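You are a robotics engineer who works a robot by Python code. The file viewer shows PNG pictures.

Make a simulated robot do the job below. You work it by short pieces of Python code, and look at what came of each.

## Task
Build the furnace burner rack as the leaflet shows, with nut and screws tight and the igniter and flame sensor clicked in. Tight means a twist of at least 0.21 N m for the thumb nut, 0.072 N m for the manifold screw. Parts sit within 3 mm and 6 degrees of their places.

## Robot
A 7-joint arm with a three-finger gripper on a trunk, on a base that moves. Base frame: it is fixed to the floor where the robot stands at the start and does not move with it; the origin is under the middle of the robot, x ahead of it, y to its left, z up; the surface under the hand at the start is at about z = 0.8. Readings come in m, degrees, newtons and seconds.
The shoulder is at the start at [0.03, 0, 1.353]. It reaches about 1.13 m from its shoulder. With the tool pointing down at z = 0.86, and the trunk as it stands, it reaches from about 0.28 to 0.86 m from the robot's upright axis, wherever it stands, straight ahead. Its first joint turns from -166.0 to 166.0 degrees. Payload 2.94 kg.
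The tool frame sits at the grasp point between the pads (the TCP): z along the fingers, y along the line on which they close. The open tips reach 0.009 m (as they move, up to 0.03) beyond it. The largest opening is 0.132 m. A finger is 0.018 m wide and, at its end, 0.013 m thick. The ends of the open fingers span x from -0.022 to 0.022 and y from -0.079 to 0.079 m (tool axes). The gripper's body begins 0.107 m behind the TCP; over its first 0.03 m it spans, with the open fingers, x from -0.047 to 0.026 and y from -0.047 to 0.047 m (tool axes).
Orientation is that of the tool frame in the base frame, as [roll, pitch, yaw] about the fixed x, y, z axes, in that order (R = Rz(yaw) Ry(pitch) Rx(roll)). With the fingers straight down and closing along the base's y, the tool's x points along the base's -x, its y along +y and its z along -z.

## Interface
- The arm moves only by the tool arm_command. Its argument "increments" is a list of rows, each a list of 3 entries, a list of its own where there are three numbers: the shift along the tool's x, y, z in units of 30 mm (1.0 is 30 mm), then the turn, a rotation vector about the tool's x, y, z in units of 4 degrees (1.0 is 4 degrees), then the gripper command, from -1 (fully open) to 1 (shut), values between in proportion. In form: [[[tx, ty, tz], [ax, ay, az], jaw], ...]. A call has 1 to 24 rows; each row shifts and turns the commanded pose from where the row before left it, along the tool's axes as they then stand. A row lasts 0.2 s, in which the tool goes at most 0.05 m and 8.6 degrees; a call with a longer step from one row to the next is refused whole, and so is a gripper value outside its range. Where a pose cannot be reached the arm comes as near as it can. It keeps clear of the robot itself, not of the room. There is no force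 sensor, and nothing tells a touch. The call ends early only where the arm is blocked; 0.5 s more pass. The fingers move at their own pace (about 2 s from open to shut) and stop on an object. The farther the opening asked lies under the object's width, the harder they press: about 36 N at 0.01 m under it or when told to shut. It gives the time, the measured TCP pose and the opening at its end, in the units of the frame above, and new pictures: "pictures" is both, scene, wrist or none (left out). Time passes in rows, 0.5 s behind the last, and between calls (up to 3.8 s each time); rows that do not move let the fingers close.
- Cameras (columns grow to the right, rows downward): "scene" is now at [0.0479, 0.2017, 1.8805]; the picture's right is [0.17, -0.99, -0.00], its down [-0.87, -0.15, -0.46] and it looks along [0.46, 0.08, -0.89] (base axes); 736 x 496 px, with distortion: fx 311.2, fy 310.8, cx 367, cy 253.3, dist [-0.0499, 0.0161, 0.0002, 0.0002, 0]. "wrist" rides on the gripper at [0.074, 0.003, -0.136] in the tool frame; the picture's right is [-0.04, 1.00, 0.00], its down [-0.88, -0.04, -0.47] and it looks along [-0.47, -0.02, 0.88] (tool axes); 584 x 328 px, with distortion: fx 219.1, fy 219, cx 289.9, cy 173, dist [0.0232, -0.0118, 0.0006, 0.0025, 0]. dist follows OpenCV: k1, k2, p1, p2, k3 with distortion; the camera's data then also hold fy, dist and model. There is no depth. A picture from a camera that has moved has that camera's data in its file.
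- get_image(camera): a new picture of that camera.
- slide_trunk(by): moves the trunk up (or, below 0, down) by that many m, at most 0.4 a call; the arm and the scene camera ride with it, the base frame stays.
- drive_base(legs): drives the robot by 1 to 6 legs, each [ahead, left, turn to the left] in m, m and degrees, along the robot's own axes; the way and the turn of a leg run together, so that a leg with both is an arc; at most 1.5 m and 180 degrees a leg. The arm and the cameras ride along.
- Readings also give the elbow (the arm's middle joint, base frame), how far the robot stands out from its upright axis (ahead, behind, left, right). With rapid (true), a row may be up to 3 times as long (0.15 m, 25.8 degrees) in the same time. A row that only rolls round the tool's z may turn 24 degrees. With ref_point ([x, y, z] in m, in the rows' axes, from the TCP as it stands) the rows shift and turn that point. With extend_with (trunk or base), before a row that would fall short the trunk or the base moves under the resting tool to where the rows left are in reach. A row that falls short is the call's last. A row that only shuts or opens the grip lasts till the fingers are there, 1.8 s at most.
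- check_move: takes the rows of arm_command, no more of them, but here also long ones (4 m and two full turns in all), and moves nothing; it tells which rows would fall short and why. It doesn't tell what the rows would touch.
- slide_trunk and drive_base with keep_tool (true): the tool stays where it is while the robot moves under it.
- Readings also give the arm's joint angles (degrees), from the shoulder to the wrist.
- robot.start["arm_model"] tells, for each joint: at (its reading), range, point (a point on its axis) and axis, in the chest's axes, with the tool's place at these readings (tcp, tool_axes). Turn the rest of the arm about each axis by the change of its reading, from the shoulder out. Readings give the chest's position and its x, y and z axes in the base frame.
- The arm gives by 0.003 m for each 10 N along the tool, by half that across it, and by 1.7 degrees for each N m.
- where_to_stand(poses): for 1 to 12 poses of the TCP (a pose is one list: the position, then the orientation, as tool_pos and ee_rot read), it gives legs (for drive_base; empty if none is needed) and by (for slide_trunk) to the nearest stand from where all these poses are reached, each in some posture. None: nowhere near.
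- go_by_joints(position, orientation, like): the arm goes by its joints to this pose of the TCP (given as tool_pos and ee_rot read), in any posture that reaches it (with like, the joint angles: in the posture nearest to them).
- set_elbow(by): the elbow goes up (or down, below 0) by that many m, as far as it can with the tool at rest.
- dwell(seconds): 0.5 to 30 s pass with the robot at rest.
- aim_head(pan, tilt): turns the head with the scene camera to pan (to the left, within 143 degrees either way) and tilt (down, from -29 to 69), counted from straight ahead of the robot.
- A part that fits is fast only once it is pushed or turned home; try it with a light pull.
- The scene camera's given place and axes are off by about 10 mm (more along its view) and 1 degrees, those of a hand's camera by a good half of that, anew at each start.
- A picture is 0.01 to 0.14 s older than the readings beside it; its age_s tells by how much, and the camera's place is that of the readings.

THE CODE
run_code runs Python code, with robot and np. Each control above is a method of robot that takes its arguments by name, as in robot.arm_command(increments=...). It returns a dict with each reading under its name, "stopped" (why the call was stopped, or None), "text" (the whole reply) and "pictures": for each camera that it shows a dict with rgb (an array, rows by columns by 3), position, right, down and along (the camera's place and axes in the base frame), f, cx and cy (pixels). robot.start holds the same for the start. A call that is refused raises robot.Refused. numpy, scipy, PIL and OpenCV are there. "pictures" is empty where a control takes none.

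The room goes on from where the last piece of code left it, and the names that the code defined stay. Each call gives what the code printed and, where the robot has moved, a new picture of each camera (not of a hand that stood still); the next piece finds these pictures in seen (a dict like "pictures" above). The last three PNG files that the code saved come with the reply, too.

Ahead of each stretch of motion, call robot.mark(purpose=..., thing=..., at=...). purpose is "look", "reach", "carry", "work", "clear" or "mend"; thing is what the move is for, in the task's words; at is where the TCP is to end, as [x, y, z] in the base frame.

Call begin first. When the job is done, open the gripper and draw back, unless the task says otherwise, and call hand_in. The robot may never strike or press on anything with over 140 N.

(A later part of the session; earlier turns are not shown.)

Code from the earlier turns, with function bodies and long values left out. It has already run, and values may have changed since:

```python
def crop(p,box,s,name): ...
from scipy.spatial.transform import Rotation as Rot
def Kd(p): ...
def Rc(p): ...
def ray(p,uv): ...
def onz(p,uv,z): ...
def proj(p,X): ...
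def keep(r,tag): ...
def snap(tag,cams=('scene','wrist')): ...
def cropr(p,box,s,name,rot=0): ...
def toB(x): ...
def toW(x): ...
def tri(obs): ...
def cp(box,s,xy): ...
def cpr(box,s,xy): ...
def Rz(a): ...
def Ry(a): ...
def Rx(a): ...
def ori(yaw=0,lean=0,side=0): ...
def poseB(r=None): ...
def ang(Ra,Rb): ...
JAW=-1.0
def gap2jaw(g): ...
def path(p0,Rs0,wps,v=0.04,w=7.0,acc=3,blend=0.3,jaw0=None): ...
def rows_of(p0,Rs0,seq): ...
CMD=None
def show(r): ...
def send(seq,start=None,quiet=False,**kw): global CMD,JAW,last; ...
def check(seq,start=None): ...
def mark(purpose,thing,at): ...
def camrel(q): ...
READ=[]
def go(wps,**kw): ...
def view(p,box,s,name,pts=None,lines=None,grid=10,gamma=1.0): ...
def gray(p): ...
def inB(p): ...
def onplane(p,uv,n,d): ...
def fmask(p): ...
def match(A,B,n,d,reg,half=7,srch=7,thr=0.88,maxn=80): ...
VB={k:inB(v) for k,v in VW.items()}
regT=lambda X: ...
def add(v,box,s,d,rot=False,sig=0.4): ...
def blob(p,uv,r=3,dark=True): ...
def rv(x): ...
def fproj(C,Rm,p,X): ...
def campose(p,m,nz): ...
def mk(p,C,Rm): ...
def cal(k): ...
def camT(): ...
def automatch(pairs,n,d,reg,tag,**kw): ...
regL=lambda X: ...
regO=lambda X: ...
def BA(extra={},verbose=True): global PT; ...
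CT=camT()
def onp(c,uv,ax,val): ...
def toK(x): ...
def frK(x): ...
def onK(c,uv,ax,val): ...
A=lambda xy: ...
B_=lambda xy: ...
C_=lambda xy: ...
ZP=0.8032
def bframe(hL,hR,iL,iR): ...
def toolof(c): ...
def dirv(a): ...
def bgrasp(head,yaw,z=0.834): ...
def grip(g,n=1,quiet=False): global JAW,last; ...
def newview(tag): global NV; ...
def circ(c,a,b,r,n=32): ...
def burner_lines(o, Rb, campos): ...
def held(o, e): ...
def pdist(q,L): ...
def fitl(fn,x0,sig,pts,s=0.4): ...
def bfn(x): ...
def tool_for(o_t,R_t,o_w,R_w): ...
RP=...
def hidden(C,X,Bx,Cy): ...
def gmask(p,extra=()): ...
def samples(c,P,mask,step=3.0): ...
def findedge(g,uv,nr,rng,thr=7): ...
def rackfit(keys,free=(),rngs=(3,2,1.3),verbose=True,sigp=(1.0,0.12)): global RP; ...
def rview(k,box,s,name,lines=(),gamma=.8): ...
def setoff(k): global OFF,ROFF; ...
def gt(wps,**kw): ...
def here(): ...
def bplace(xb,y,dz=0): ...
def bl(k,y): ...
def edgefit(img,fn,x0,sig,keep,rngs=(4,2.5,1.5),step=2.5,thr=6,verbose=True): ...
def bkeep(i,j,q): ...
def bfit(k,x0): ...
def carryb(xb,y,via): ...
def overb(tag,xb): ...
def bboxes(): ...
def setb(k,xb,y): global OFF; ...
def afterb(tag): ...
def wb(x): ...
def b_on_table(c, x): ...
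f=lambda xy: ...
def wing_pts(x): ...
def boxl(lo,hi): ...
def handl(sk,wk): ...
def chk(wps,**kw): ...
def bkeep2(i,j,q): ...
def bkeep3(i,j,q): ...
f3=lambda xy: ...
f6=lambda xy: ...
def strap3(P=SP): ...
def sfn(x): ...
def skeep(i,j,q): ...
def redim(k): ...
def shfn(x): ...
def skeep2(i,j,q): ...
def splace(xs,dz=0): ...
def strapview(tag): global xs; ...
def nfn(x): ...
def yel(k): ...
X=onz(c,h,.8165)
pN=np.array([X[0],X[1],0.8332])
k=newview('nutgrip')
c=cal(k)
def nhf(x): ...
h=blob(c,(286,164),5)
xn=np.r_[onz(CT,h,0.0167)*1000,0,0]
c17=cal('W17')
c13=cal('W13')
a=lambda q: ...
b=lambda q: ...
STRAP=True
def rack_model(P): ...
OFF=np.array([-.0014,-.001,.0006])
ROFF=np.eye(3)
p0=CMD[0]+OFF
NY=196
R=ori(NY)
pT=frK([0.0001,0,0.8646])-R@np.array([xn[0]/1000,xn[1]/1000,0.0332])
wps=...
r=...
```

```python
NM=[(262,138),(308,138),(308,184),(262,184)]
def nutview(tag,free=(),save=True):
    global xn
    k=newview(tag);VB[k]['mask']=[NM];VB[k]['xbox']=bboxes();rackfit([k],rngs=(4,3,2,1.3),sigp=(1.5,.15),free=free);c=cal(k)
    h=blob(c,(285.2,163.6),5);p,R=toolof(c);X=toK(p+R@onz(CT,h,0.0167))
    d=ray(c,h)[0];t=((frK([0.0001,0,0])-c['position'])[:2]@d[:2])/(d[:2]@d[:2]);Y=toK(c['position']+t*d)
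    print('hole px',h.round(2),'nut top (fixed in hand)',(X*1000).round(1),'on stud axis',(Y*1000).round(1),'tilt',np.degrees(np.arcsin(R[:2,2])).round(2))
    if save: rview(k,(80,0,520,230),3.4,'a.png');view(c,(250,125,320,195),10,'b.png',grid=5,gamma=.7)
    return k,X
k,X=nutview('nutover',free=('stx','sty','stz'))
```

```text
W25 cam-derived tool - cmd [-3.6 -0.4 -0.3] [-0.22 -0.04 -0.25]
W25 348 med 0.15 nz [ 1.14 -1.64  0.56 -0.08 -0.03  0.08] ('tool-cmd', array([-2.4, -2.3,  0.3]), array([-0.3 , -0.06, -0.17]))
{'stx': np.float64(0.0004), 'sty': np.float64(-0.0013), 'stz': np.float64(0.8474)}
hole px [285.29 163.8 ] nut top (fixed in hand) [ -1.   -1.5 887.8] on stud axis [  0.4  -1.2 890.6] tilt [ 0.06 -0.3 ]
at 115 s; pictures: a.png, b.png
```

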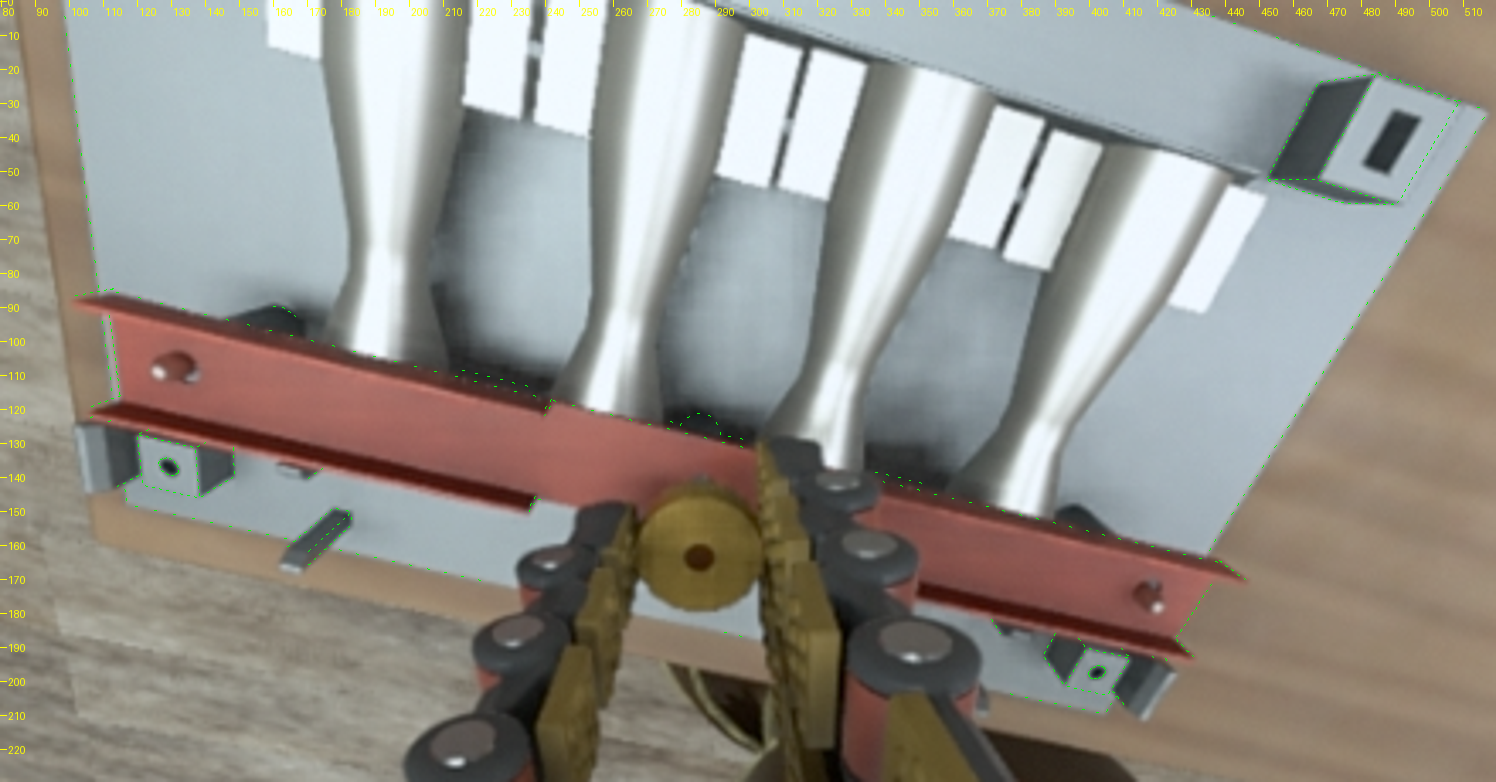

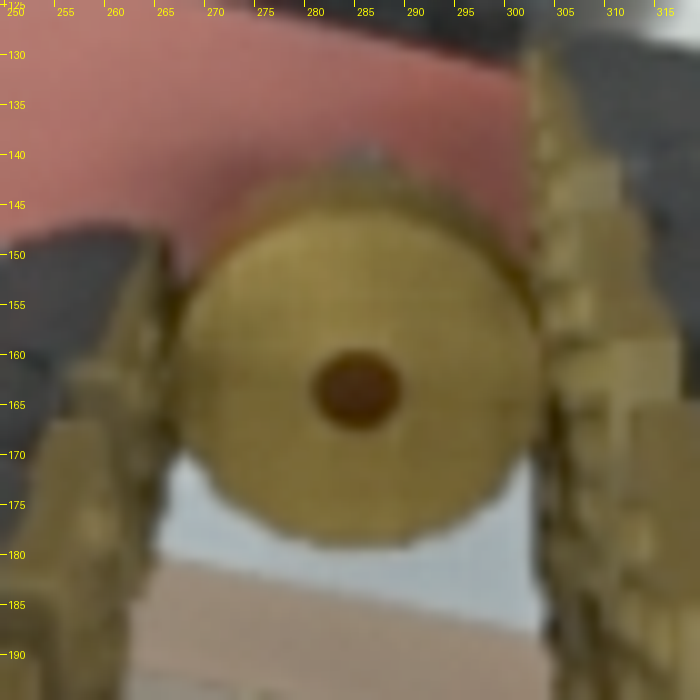

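```python
setoff(k);ROFF=Rot.from_rotvec(Rot.from_matrix(ROFF).as_rotvec()*0.5).as_matrix()
r=gt([dict(p=pT+[0,0,0.003],R=ori(NY),v=0.002),dict(p=pT+[0,0,-0.0025],v=0.002)],acc=2)
```

```text
t=116.3 p=[0.5096 0.4381 0.8966] yaw=-163.7 lean=0.3 side=0.0 gap=0.0268 J=[-16.9, -0.6, 36.0, 104.4, 0.2, 40.2, -159.7] stop=None err_mm=[-4.  -1.1  1.6] err_deg=[-0.23  0.26  0.22]
at 116 s; pictures: scene, wrist
```

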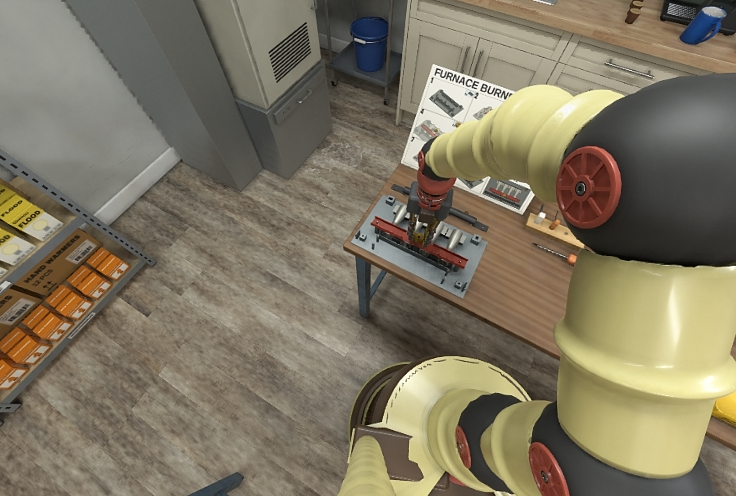

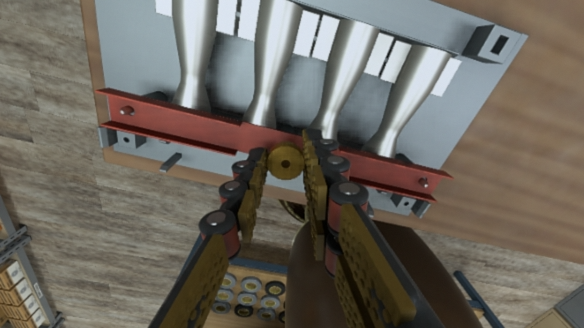

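```python
k,X=nutview('nuton')
```

```text
W26 cam-derived tool - cmd [-3.6 -1.6  1.1] [-0.21  0.11  0.27]
W26 341 med 0.17 nz [ 1.23 -0.73  0.41 -0.01 -0.02 -0.08] ('tool-cmd', array([-2.4, -2.3,  1.5]), array([-0.22,  0.09,  0.19]))
hole px [285.14 163.79] nut top (fixed in hand) [ -0.1  -0.  879.8] on stud axis [  0.1   0.  880.2] tilt [-0.12 -0.07]
at 116 s; pictures: a.png, b.png
```

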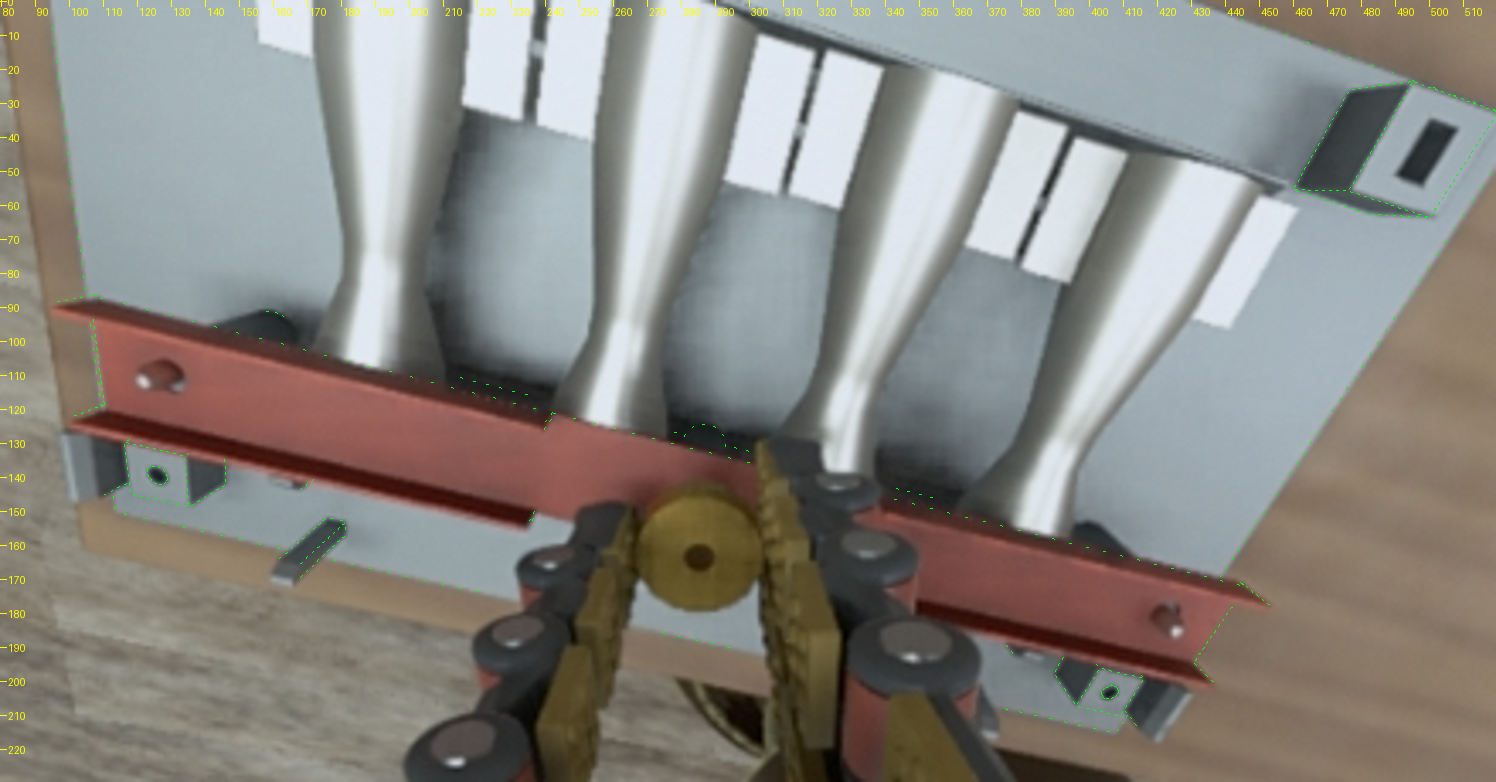

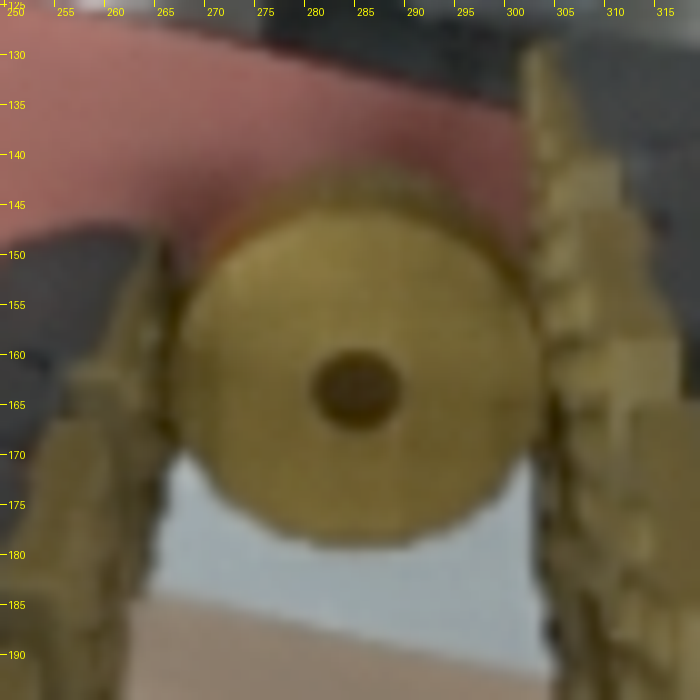

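```python
def rollseq(deg,p,R,jaw,rate=23.0,dz=0.0,pre=()):
    n=int(np.ceil(abs(deg)/rate))+1;w=np.r_[.5,np.ones(n-2),.5] if n>2 else np.ones(n);cum=np.cumsum(w)/w.sum()
    return list(pre)+[(p+np.array([0,0,dz*c]),R@Rz(deg*c),jaw) for c in cum]
def sendc(seq,**kw):
    r=send(seq,start=(CMD[0].copy(),CMD[1].copy()),**kw);READ.append((CMD,{k:v for k,v in r.items() if k!='pictures'}));return r
mark('work','thumb nut',here()[0])
p=CMD[0]+[0,0,-0.002]
r=sendc(rollseq(320,p,CMD[1],JAW,pre=[(p,CMD[1],JAW)]))
```

```text
t=120.0 p=[0.5113 0.4373 0.8939] yaw=-123.8 lean=-0.0 side=-0.3 gap=0.0268 J=[-16.7, -0.1, 35.8, 104.5, 0.6, 39.8, 159.9] stop=None err_mm=[-2.4 -2.   0.9] err_deg=[0.02 0.22 0.12]
at 120 s; pictures: scene, wrist
```

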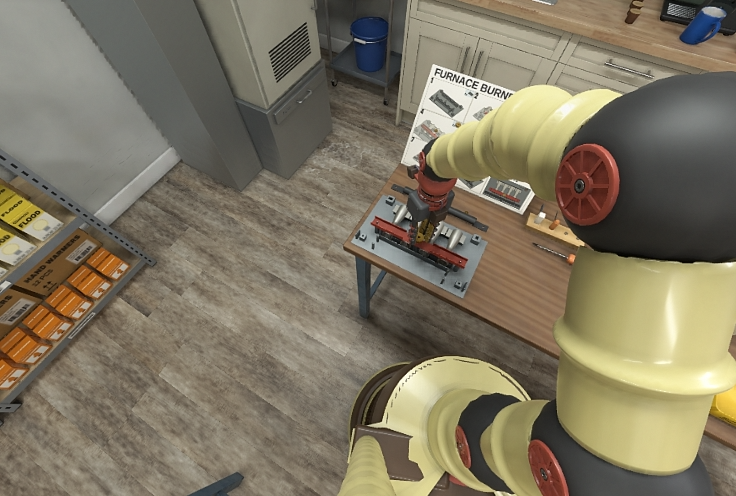

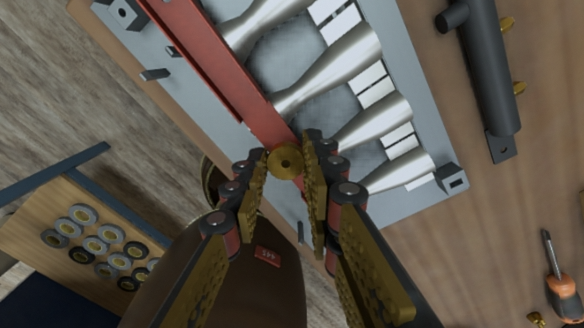

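```python
k,X=nutview('nut1')
```

```text
W27 cam-derived tool - cmd [-2.8 -2.2  0.3] [0.04 0.33 0.07]
W27 249 med 0.12 nz [ 1.17 -0.3   0.94  0.   -0.15 -0.01] ('tool-cmd', array([-1.3, -2.5,  1.1]), array([0.04, 0.17, 0.06]))
hole px [285.41 163.5 ] nut top (fixed in hand) [  1.2  -0.5 877.4] on stud axis [  1.   -0.7 876.8] tilt [-0.2   0.19]
at 120 s; pictures: a.png, b.png
```

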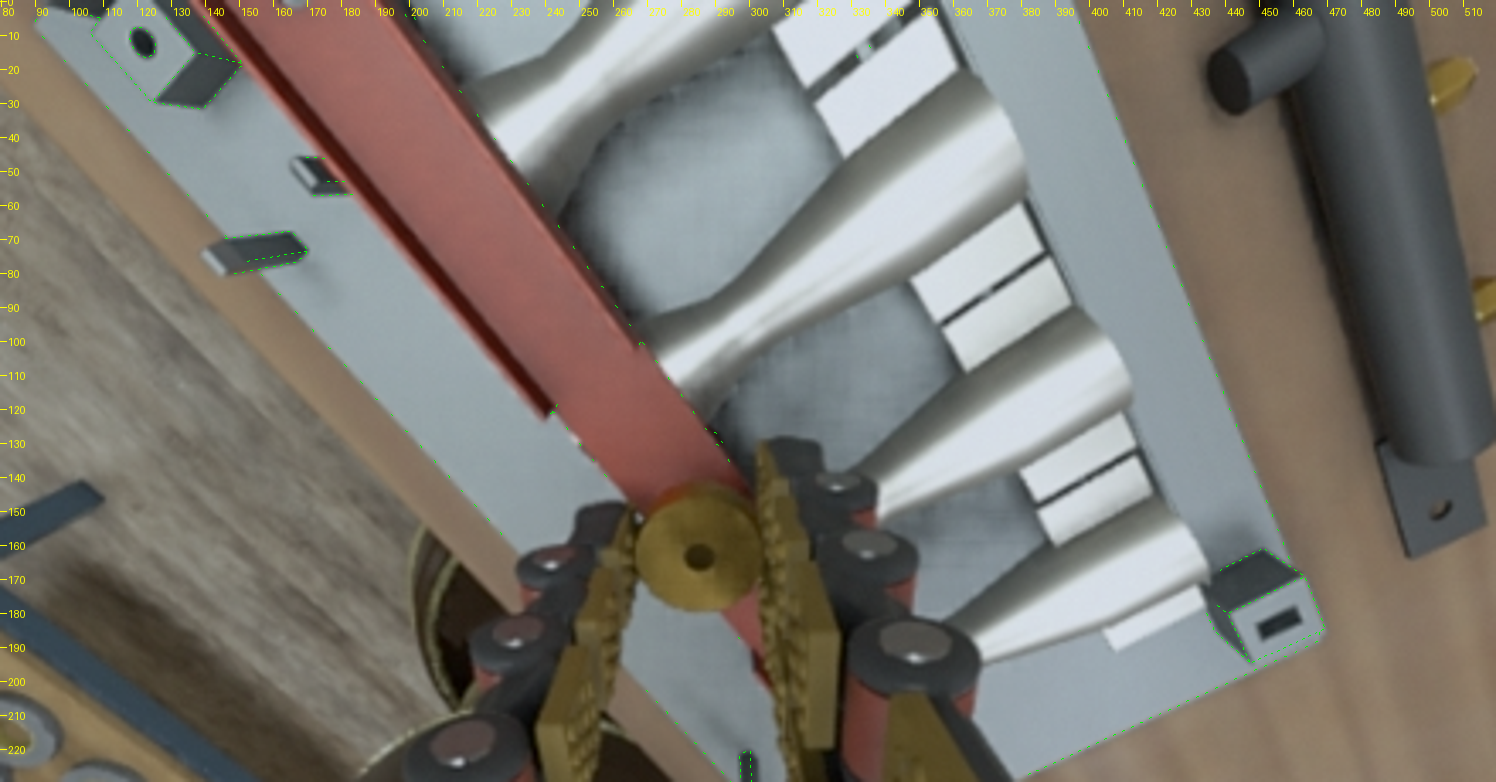

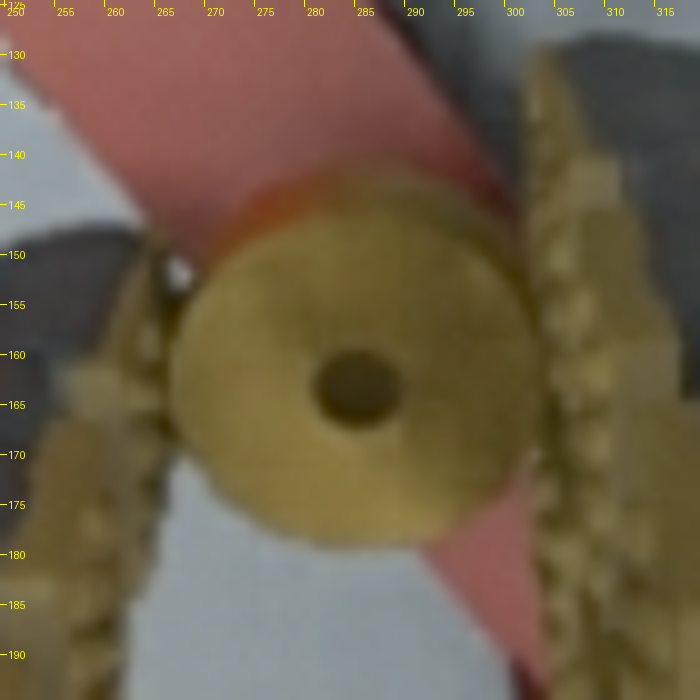

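```python
r=go([dict(p=CMD[0]+[-0.0007,0.0004,-0.003],v=0.0015)],acc=1)
```

```text
t=120.8 p=[0.5117 0.4385 0.8909] yaw=-123.7 lean=0.1 side=-0.2 gap=0.0268 J=[-16.8, 0.1, 36.0, 104.5, 0.4, 39.5, 160.0] stop=None err_mm=[-1.3 -1.1  0.9] err_deg=[-0.12  0.19  0.22]
at 121 s; pictures: scene, wrist
```

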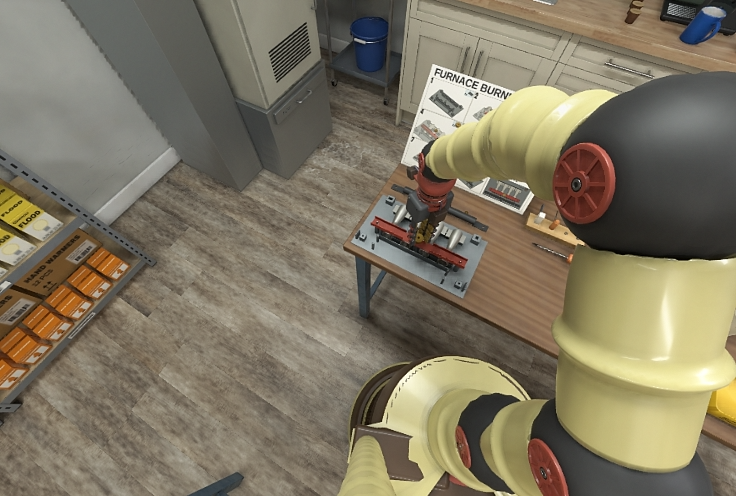

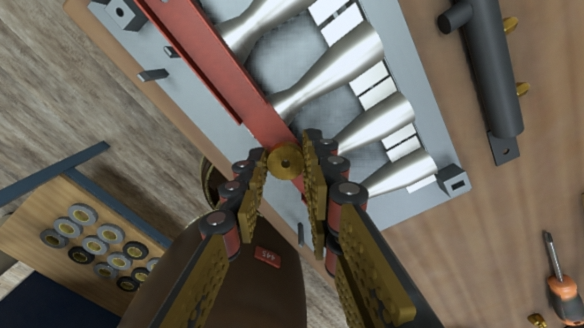

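```python
k,X=nutview('nut1b')
```

```text
W28 cam-derived tool - cmd [-2.7 -2.8  1.4] [-0.04  0.25  0.22]
W28 250 med 0.12 nz [ 1.77  0.49 -0.24 -0.02 -0.11 -0.07] ('tool-cmd', array([-0.8, -2.3,  1.1]), array([-0.05,  0.14,  0.15]))
hole px [285.39 163.86] nut top (fixed in hand) [  0.9  -0.1 874.4] on stud axis [  0.6  -0.4 873.6] tilt [-0.17  0.1 ]
at 121 s; pictures: a.png, b.png
```

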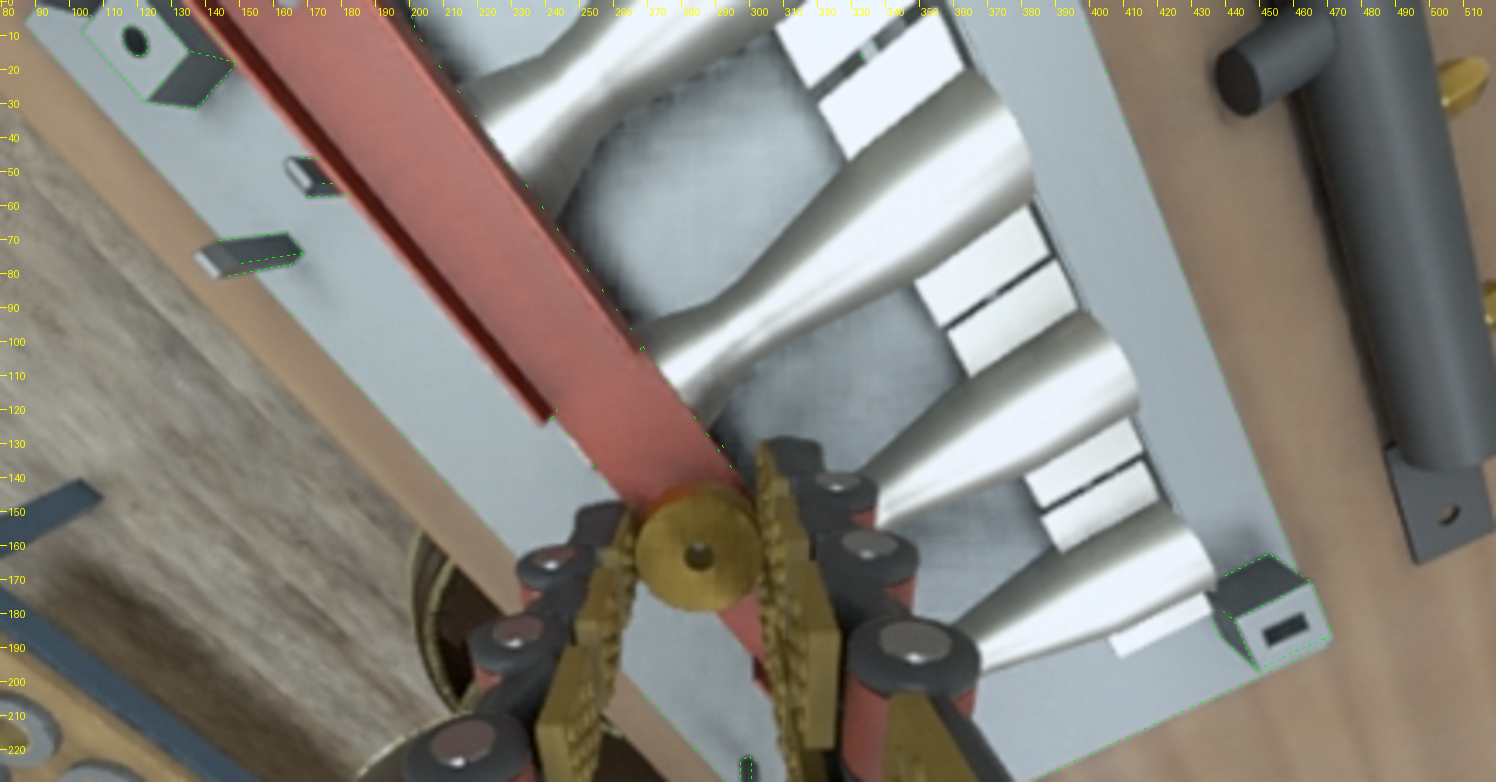

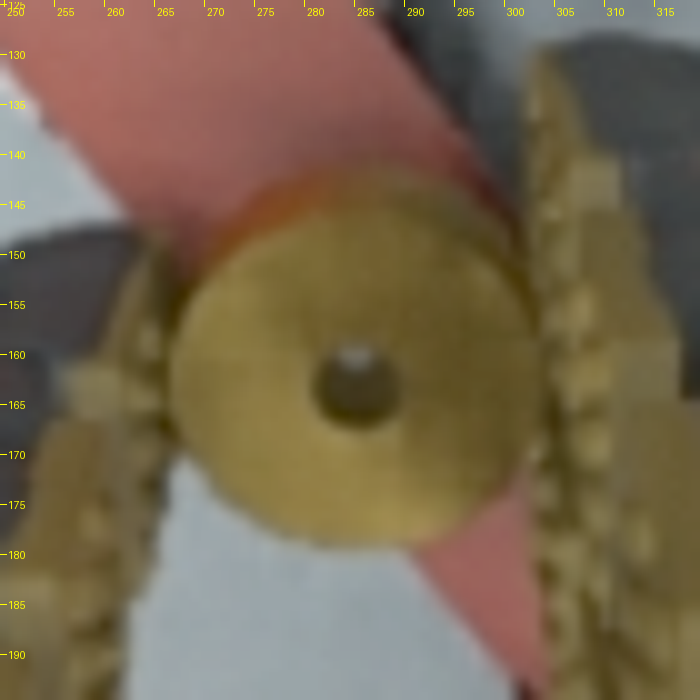

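```python
p=CMD[0]+[0,0,0];R=CMD[1]
seq=rollseq(-322,p,R,JAW);R2=seq[-1][1]
seq+=[(p+np.array([0.0003,0,-z]),R2,JAW) for z in(0.0015,0.003,0.0045,0.006)]
r=sendc(seq)
```

```text
t=124.9 p=[0.5115 0.4381 0.8864] yaw=-161.7 lean=0.2 side=0.2 gap=0.0268 J=[-17.0, 0.6, 36.0, 104.5, 0.1, 38.9, -161.4] stop=None err_mm=[-1.7 -1.6  2.4] err_deg=[-0.4   0.1   0.22]
at 125 s; pictures: scene, wrist
```

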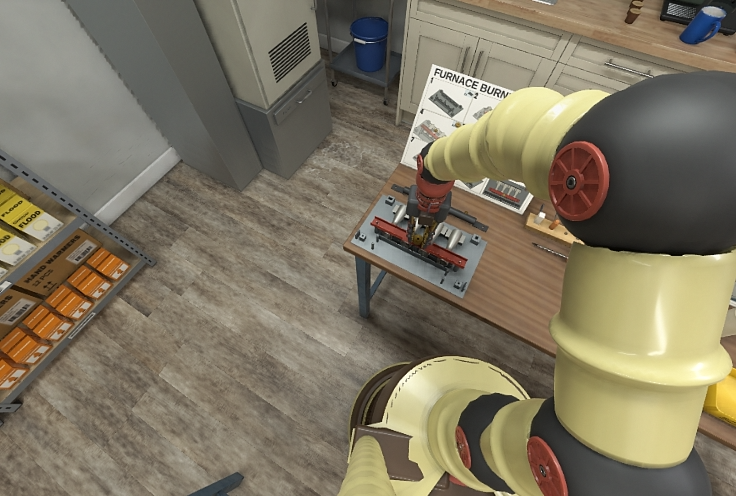

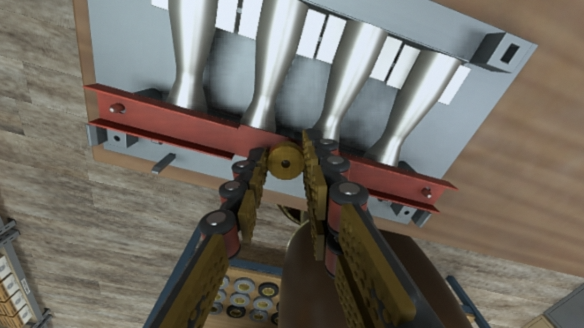

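```python
k,X=nutview('nut2')
```

```text
W29 cam-derived tool - cmd [-2.3 -1.2  2.5] [-0.28  0.12  0.11]
W29 328 med 0.16 nz [ 0.48 -1.6   0.13  0.02 -0.05  0.04] ('tool-cmd', array([-1.7, -2.7,  2.6]), array([-0.26,  0.07,  0.15]))
hole px [285.39 164.09] nut top (fixed in hand) [ -0.   -0.3 869.9] on stud axis [  0.2  -0.3 870.4] tilt [-0.11 -0.11]
at 125 s; pictures: a.png, b.png
```

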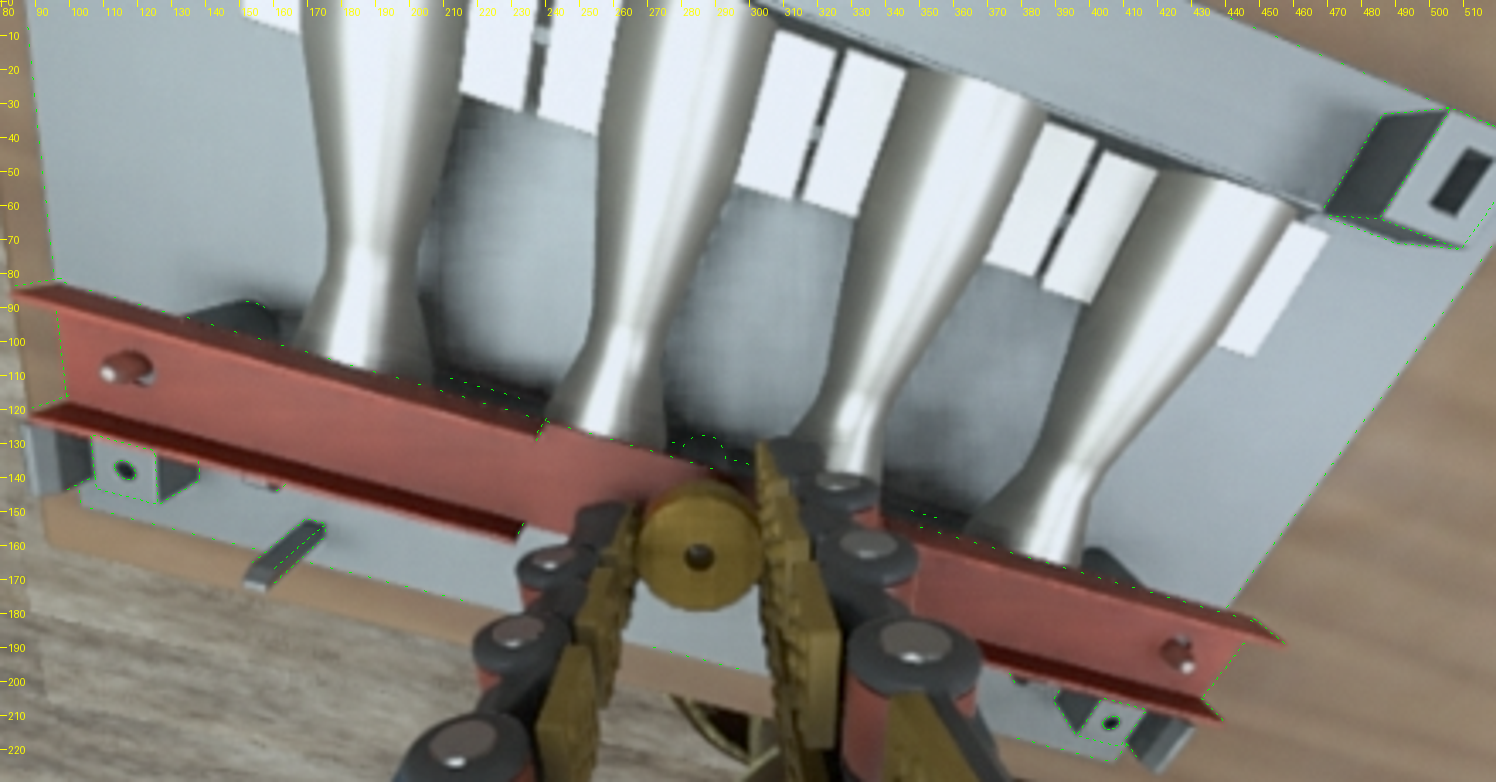

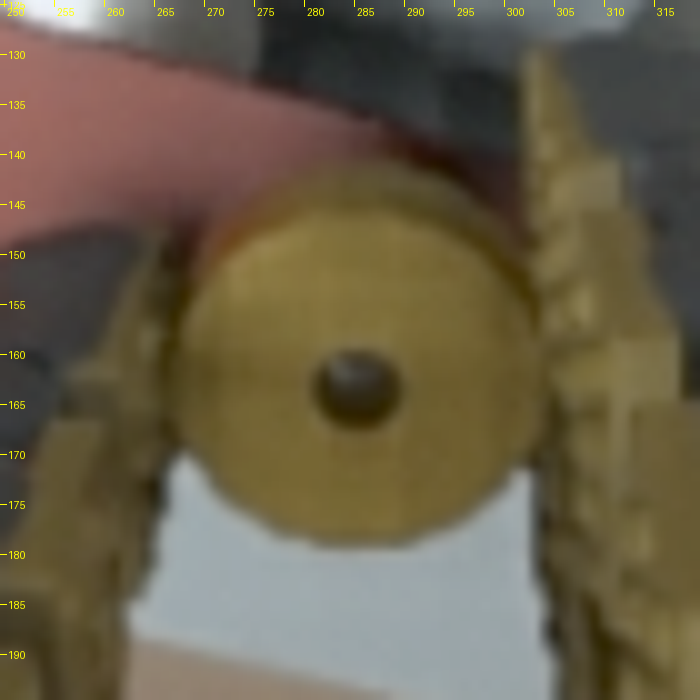

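```python
p=CMD[0]+[0,0,-0.001]
r=sendc(rollseq(324,p,CMD[1],JAW,pre=[(p,CMD[1],JAW)]))
```

```text
t=128.7 p=[0.51   0.4381 0.8849] yaw=-125.6 lean=0.1 side=-0.1 gap=0.0268 J=[-16.9, 0.7, 35.9, 104.7, 0.3, 38.6, 162.2] stop=None err_mm=[-3.3 -1.5  1.9] err_deg=[-0.17  0.11  0.32]
at 129 s; pictures: scene, wrist
```

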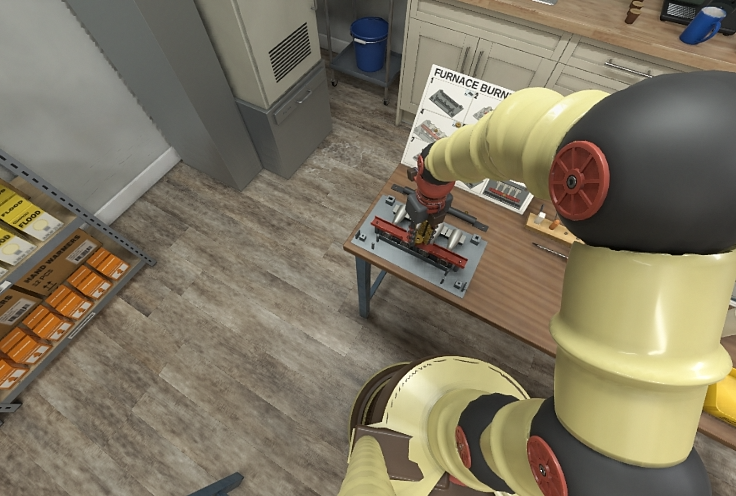

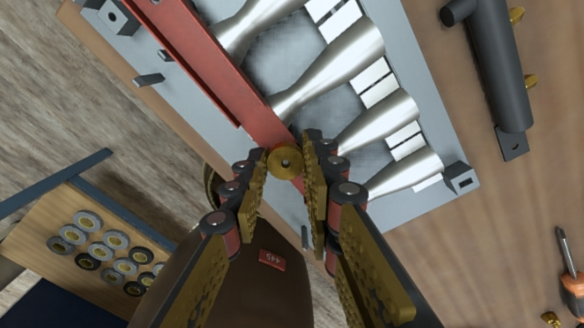

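```python
k,X=nutview('nut3')
```

```text
W30 cam-derived tool - cmd [-3.9 -1.9  3.4] [-0.08  0.03  0.25]
W30 254 med 0.13 nz [ 1.82 -0.49 -0.9   0.01 -0.08  0.05] ('tool-cmd', array([-1.8, -2.5,  2.4]), array([-0.07, -0.05,  0.3 ]))
hole px [285.39 164.92] nut top (fixed in hand) [ -0.3  -0.9 868.7] on stud axis [  0.3  -0.2 870.7] tilt [0.01 0.08]
at 129 s; pictures: a.png, b.png
```

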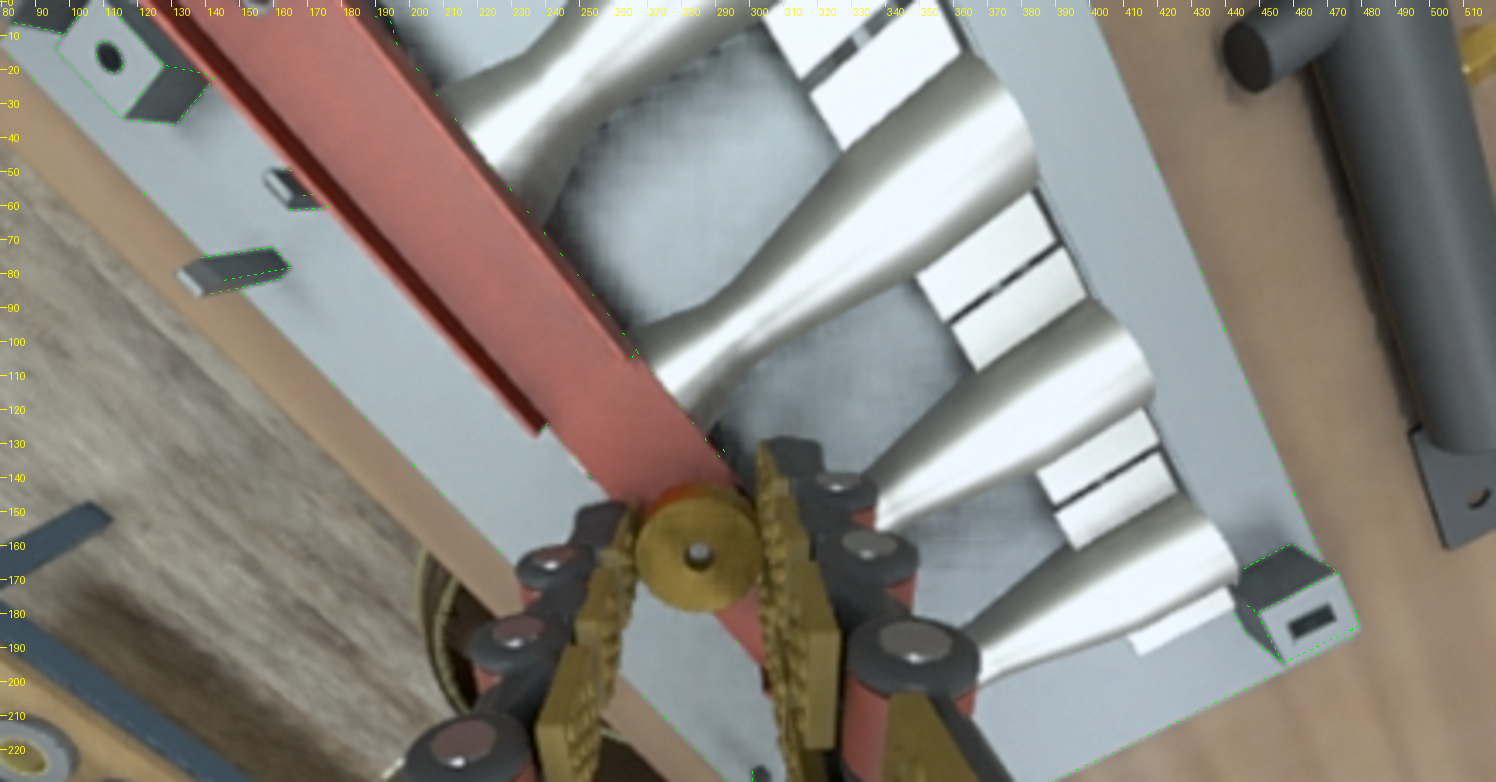

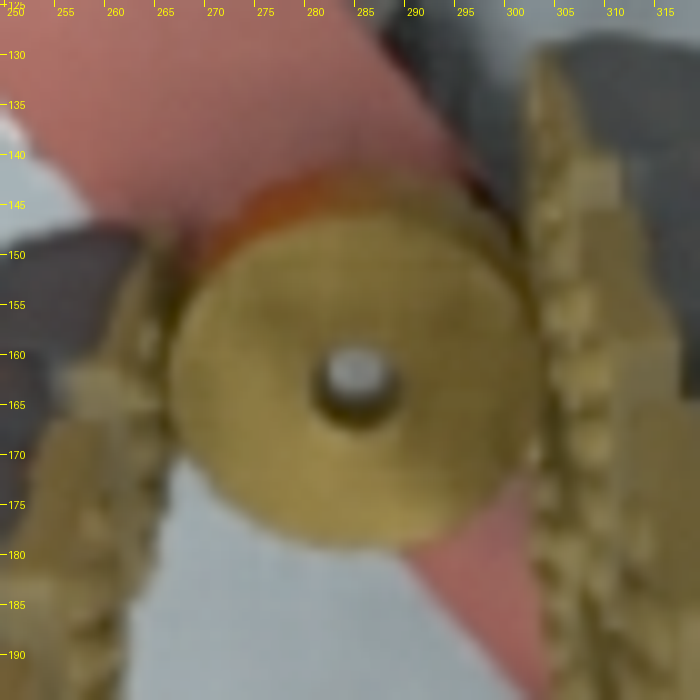

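```python
def nutstroke(up,down,deg=324,back=324,g=0.02):
    p=CMD[0]+[0,0,up];R=CMD[1];jo=gap2jaw(0.033);jc=gap2jaw(g)
    seq=rollseq(-back,p,R,jo,pre=[(p,R,JAW),(p,R,jo)]);seq.append((p,seq[-1][1],jc))
    r=sendc(seq)
    if r['stopped']: return r
    p=CMD[0]+[0,0,-down]
    return sendc(rollseq(deg,p,CMD[1],JAW,pre=[(p,CMD[1],JAW)]))
r=nutstroke(0.0013,0.0015)
```

```text
t=133.8 p=[0.5105 0.4383 0.8847] yaw=-161.8 lean=0.1 side=0.1 gap=0.0268 J=[-17.0, 0.8, 35.7, 104.9, -0.1, 38.5, -161.3] stop=None err_mm=[-2.7 -1.4  0.4] err_deg=[-0.28  0.03  0.12]
t=137.6 p=[0.5108 0.4379 0.8846] yaw=-126.1 lean=0.1 side=-0.2 gap=0.0268 J=[-16.8, 0.9, 35.7, 104.9, 0.4, 38.4, 162.5] stop=None err_mm=[-2.4 -1.8  1.8] err_deg=[-0.11  0.19 -0.18]
at 138 s; pictures: scene, wrist
```

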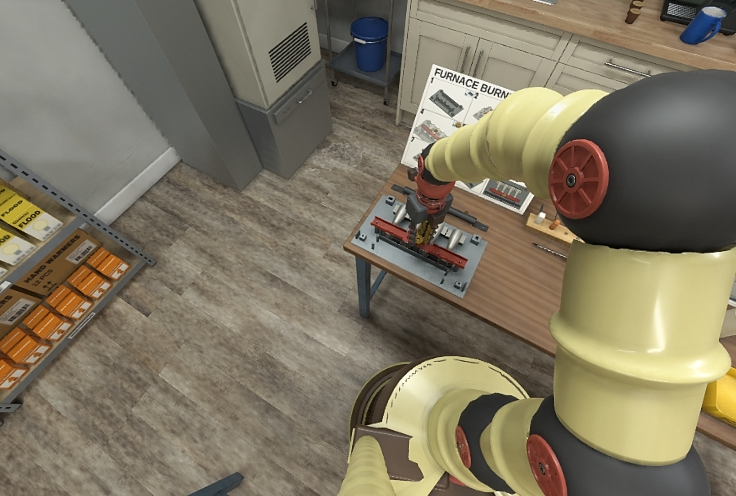

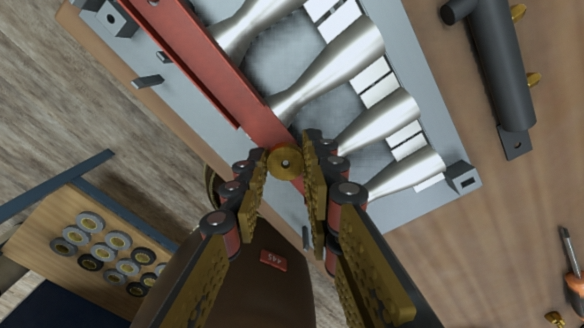

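```python
k,X=nutview('nut4')
def nutrim(k):
    c=cal(k)
    fn=lambda x:[proj(c,frK(circ(x/1000,[1,0,0],[0,1,0],.0139)))]
    return edgefit(VB[k],fn,np.array([0.1,0,868.]),[.3,.3,3],lambda i,j,q:268<q[0]<301,rngs=(2.5,1.5),step=1.5,thr=4)
for kk in('W29','W30',k):nutrim(kk)
```

```text
W31 cam-derived tool - cmd [-2.  -2.6  1.7] [-0.01  0.21 -0.15]
W31 256 med 0.12 nz [ 0.33  0.23 -0.27 -0.03 -0.1  -0.06] ('tool-cmd', array([-1.5, -2.4,  1.4]), array([-0.04,  0.11, -0.21]))
hole px [285.29 165.57] nut top (fixed in hand) [ -0.5  -1.2 867.5] on stud axis [  0.4  -0.2 870.1] tilt [-0.15  0.11]
edgefit [ -0.16  -0.27 868.49] sd [0.26 0.14 0.49] n 43 med 0.22
edgefit [  0.13  -0.33 868.03] sd [0.24 0.21 0.58] n 43 med 0.27
edgefit [  0.17  -0.31 867.28] sd [0.24 0.21 0.55] n 41 med 0.25
at 138 s; pictures: a.png, b.png
```

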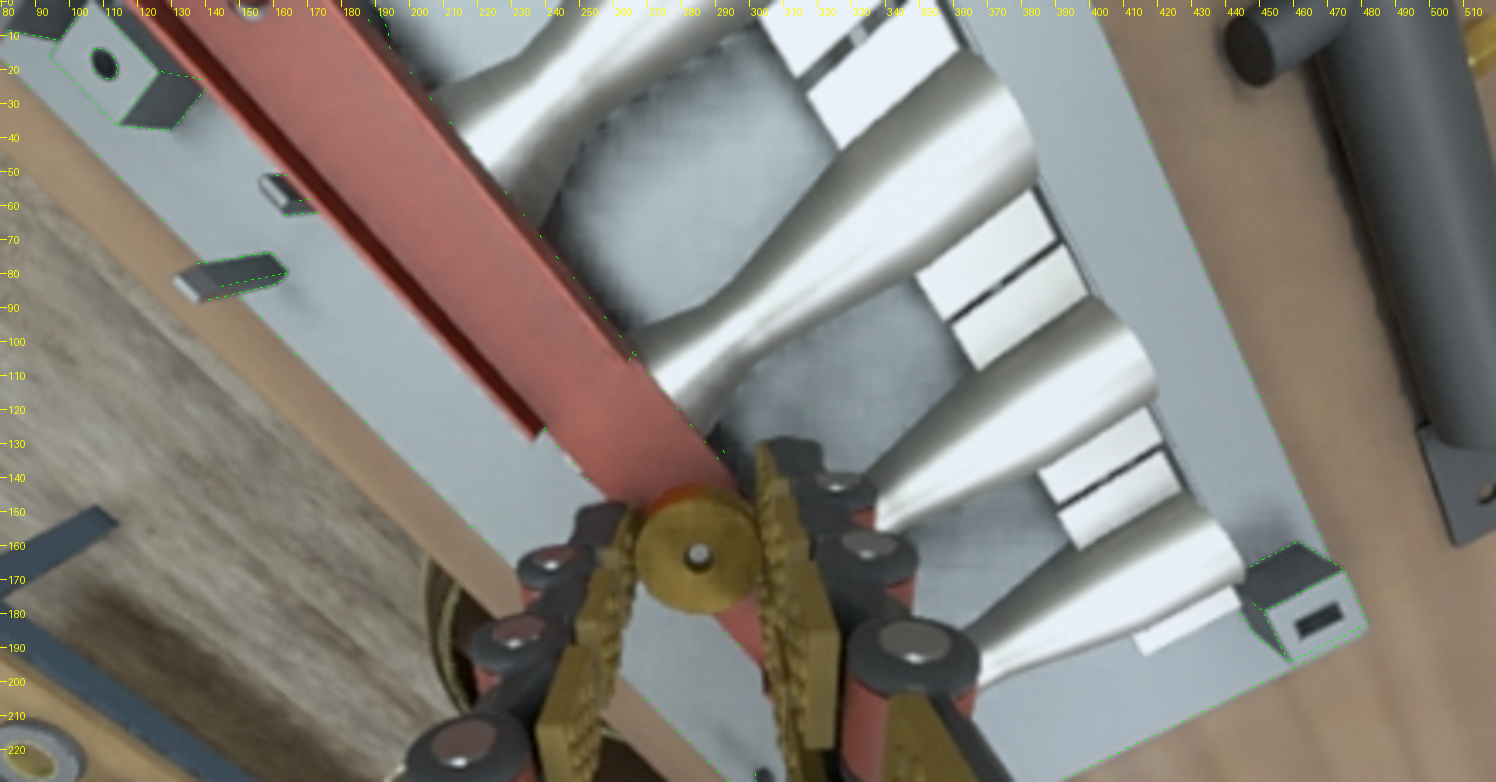

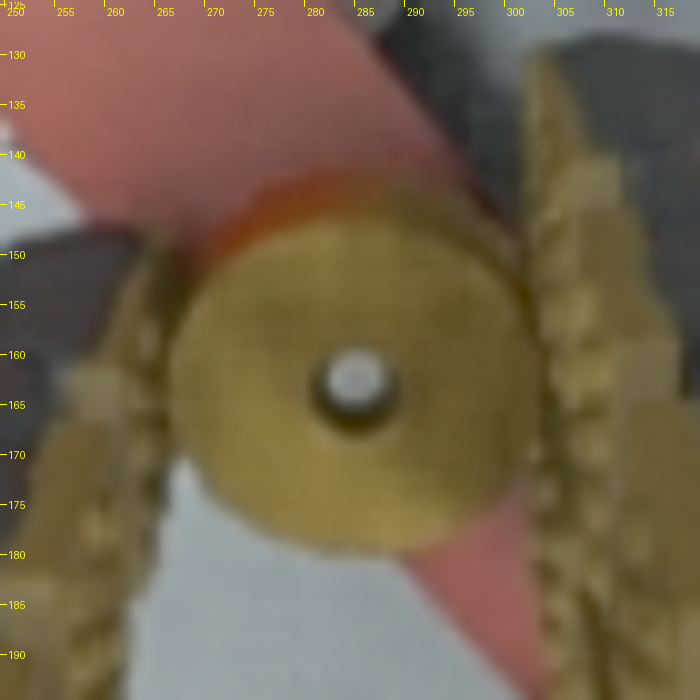

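```python
r=nutstroke(0.0,0.0012,g=0.0228)
```

```text
t=142.6 p=[0.511  0.4372 0.8824] yaw=-161.8 lean=0.3 side=0.1 gap=0.0268 J=[-17.0, 1.0, 35.7, 105.0, 0.1, 38.3, -161.4] stop=None err_mm=[-2.2 -2.5 -0.4] err_deg=[-0.34  0.22  0.12]
t=146.4 p=[0.5111 0.4384 0.8826] yaw=-126.0 lean=0.1 side=0.0 gap=0.0268 J=[-17.1, 1.2, 35.5, 105.2, 0.0, 38.0, 163.0] stop=None err_mm=[-2.1 -1.3  1. ] err_deg=[-0.23  0.03 -0.08]
at 146 s; pictures: scene, wrist
```

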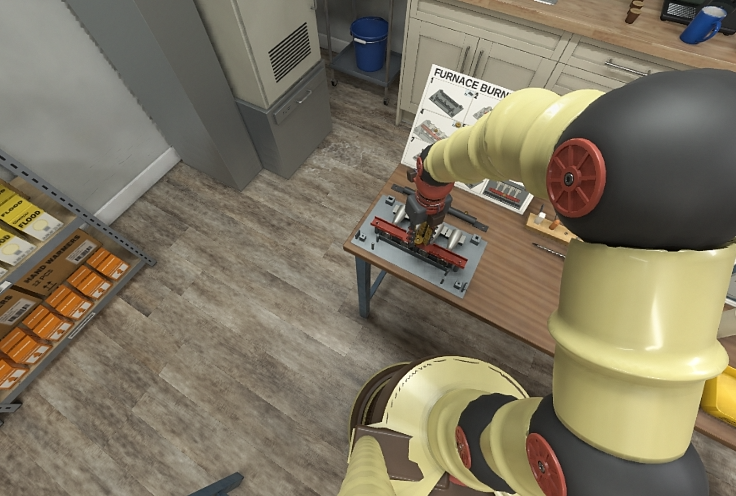

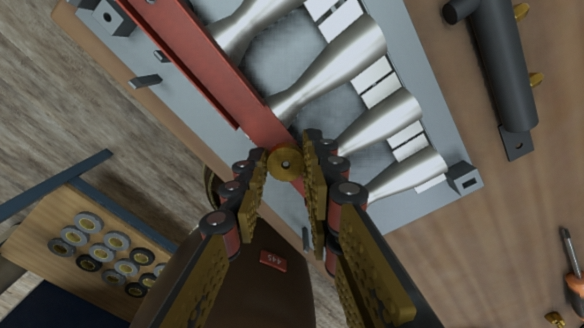

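```python
k,X=nutview('nut5');nutrim(k);KN5=k
```

```text
W32 cam-derived tool - cmd [-3.  -1.7  1.1] [-0.27  0.04 -0.13]
W32 256 med 0.12 nz [ 0.95 -0.79 -0.97  0.02 -0.04 -0.02] ('tool-cmd', array([-1.9, -2.4,  0. ]), array([-0.26, -0.  , -0.15]))
hole px [285.44 166.42] nut top (fixed in hand) [ -1.2  -1.9 865. ] on stud axis [  0.3  -0.1 869.5] tilt [-0.03 -0.11]
edgefit [  0.19  -0.26 866.73] sd [0.24 0.2  0.56] n 39 med 0.2
at 146 s; pictures: a.png, b.png
```

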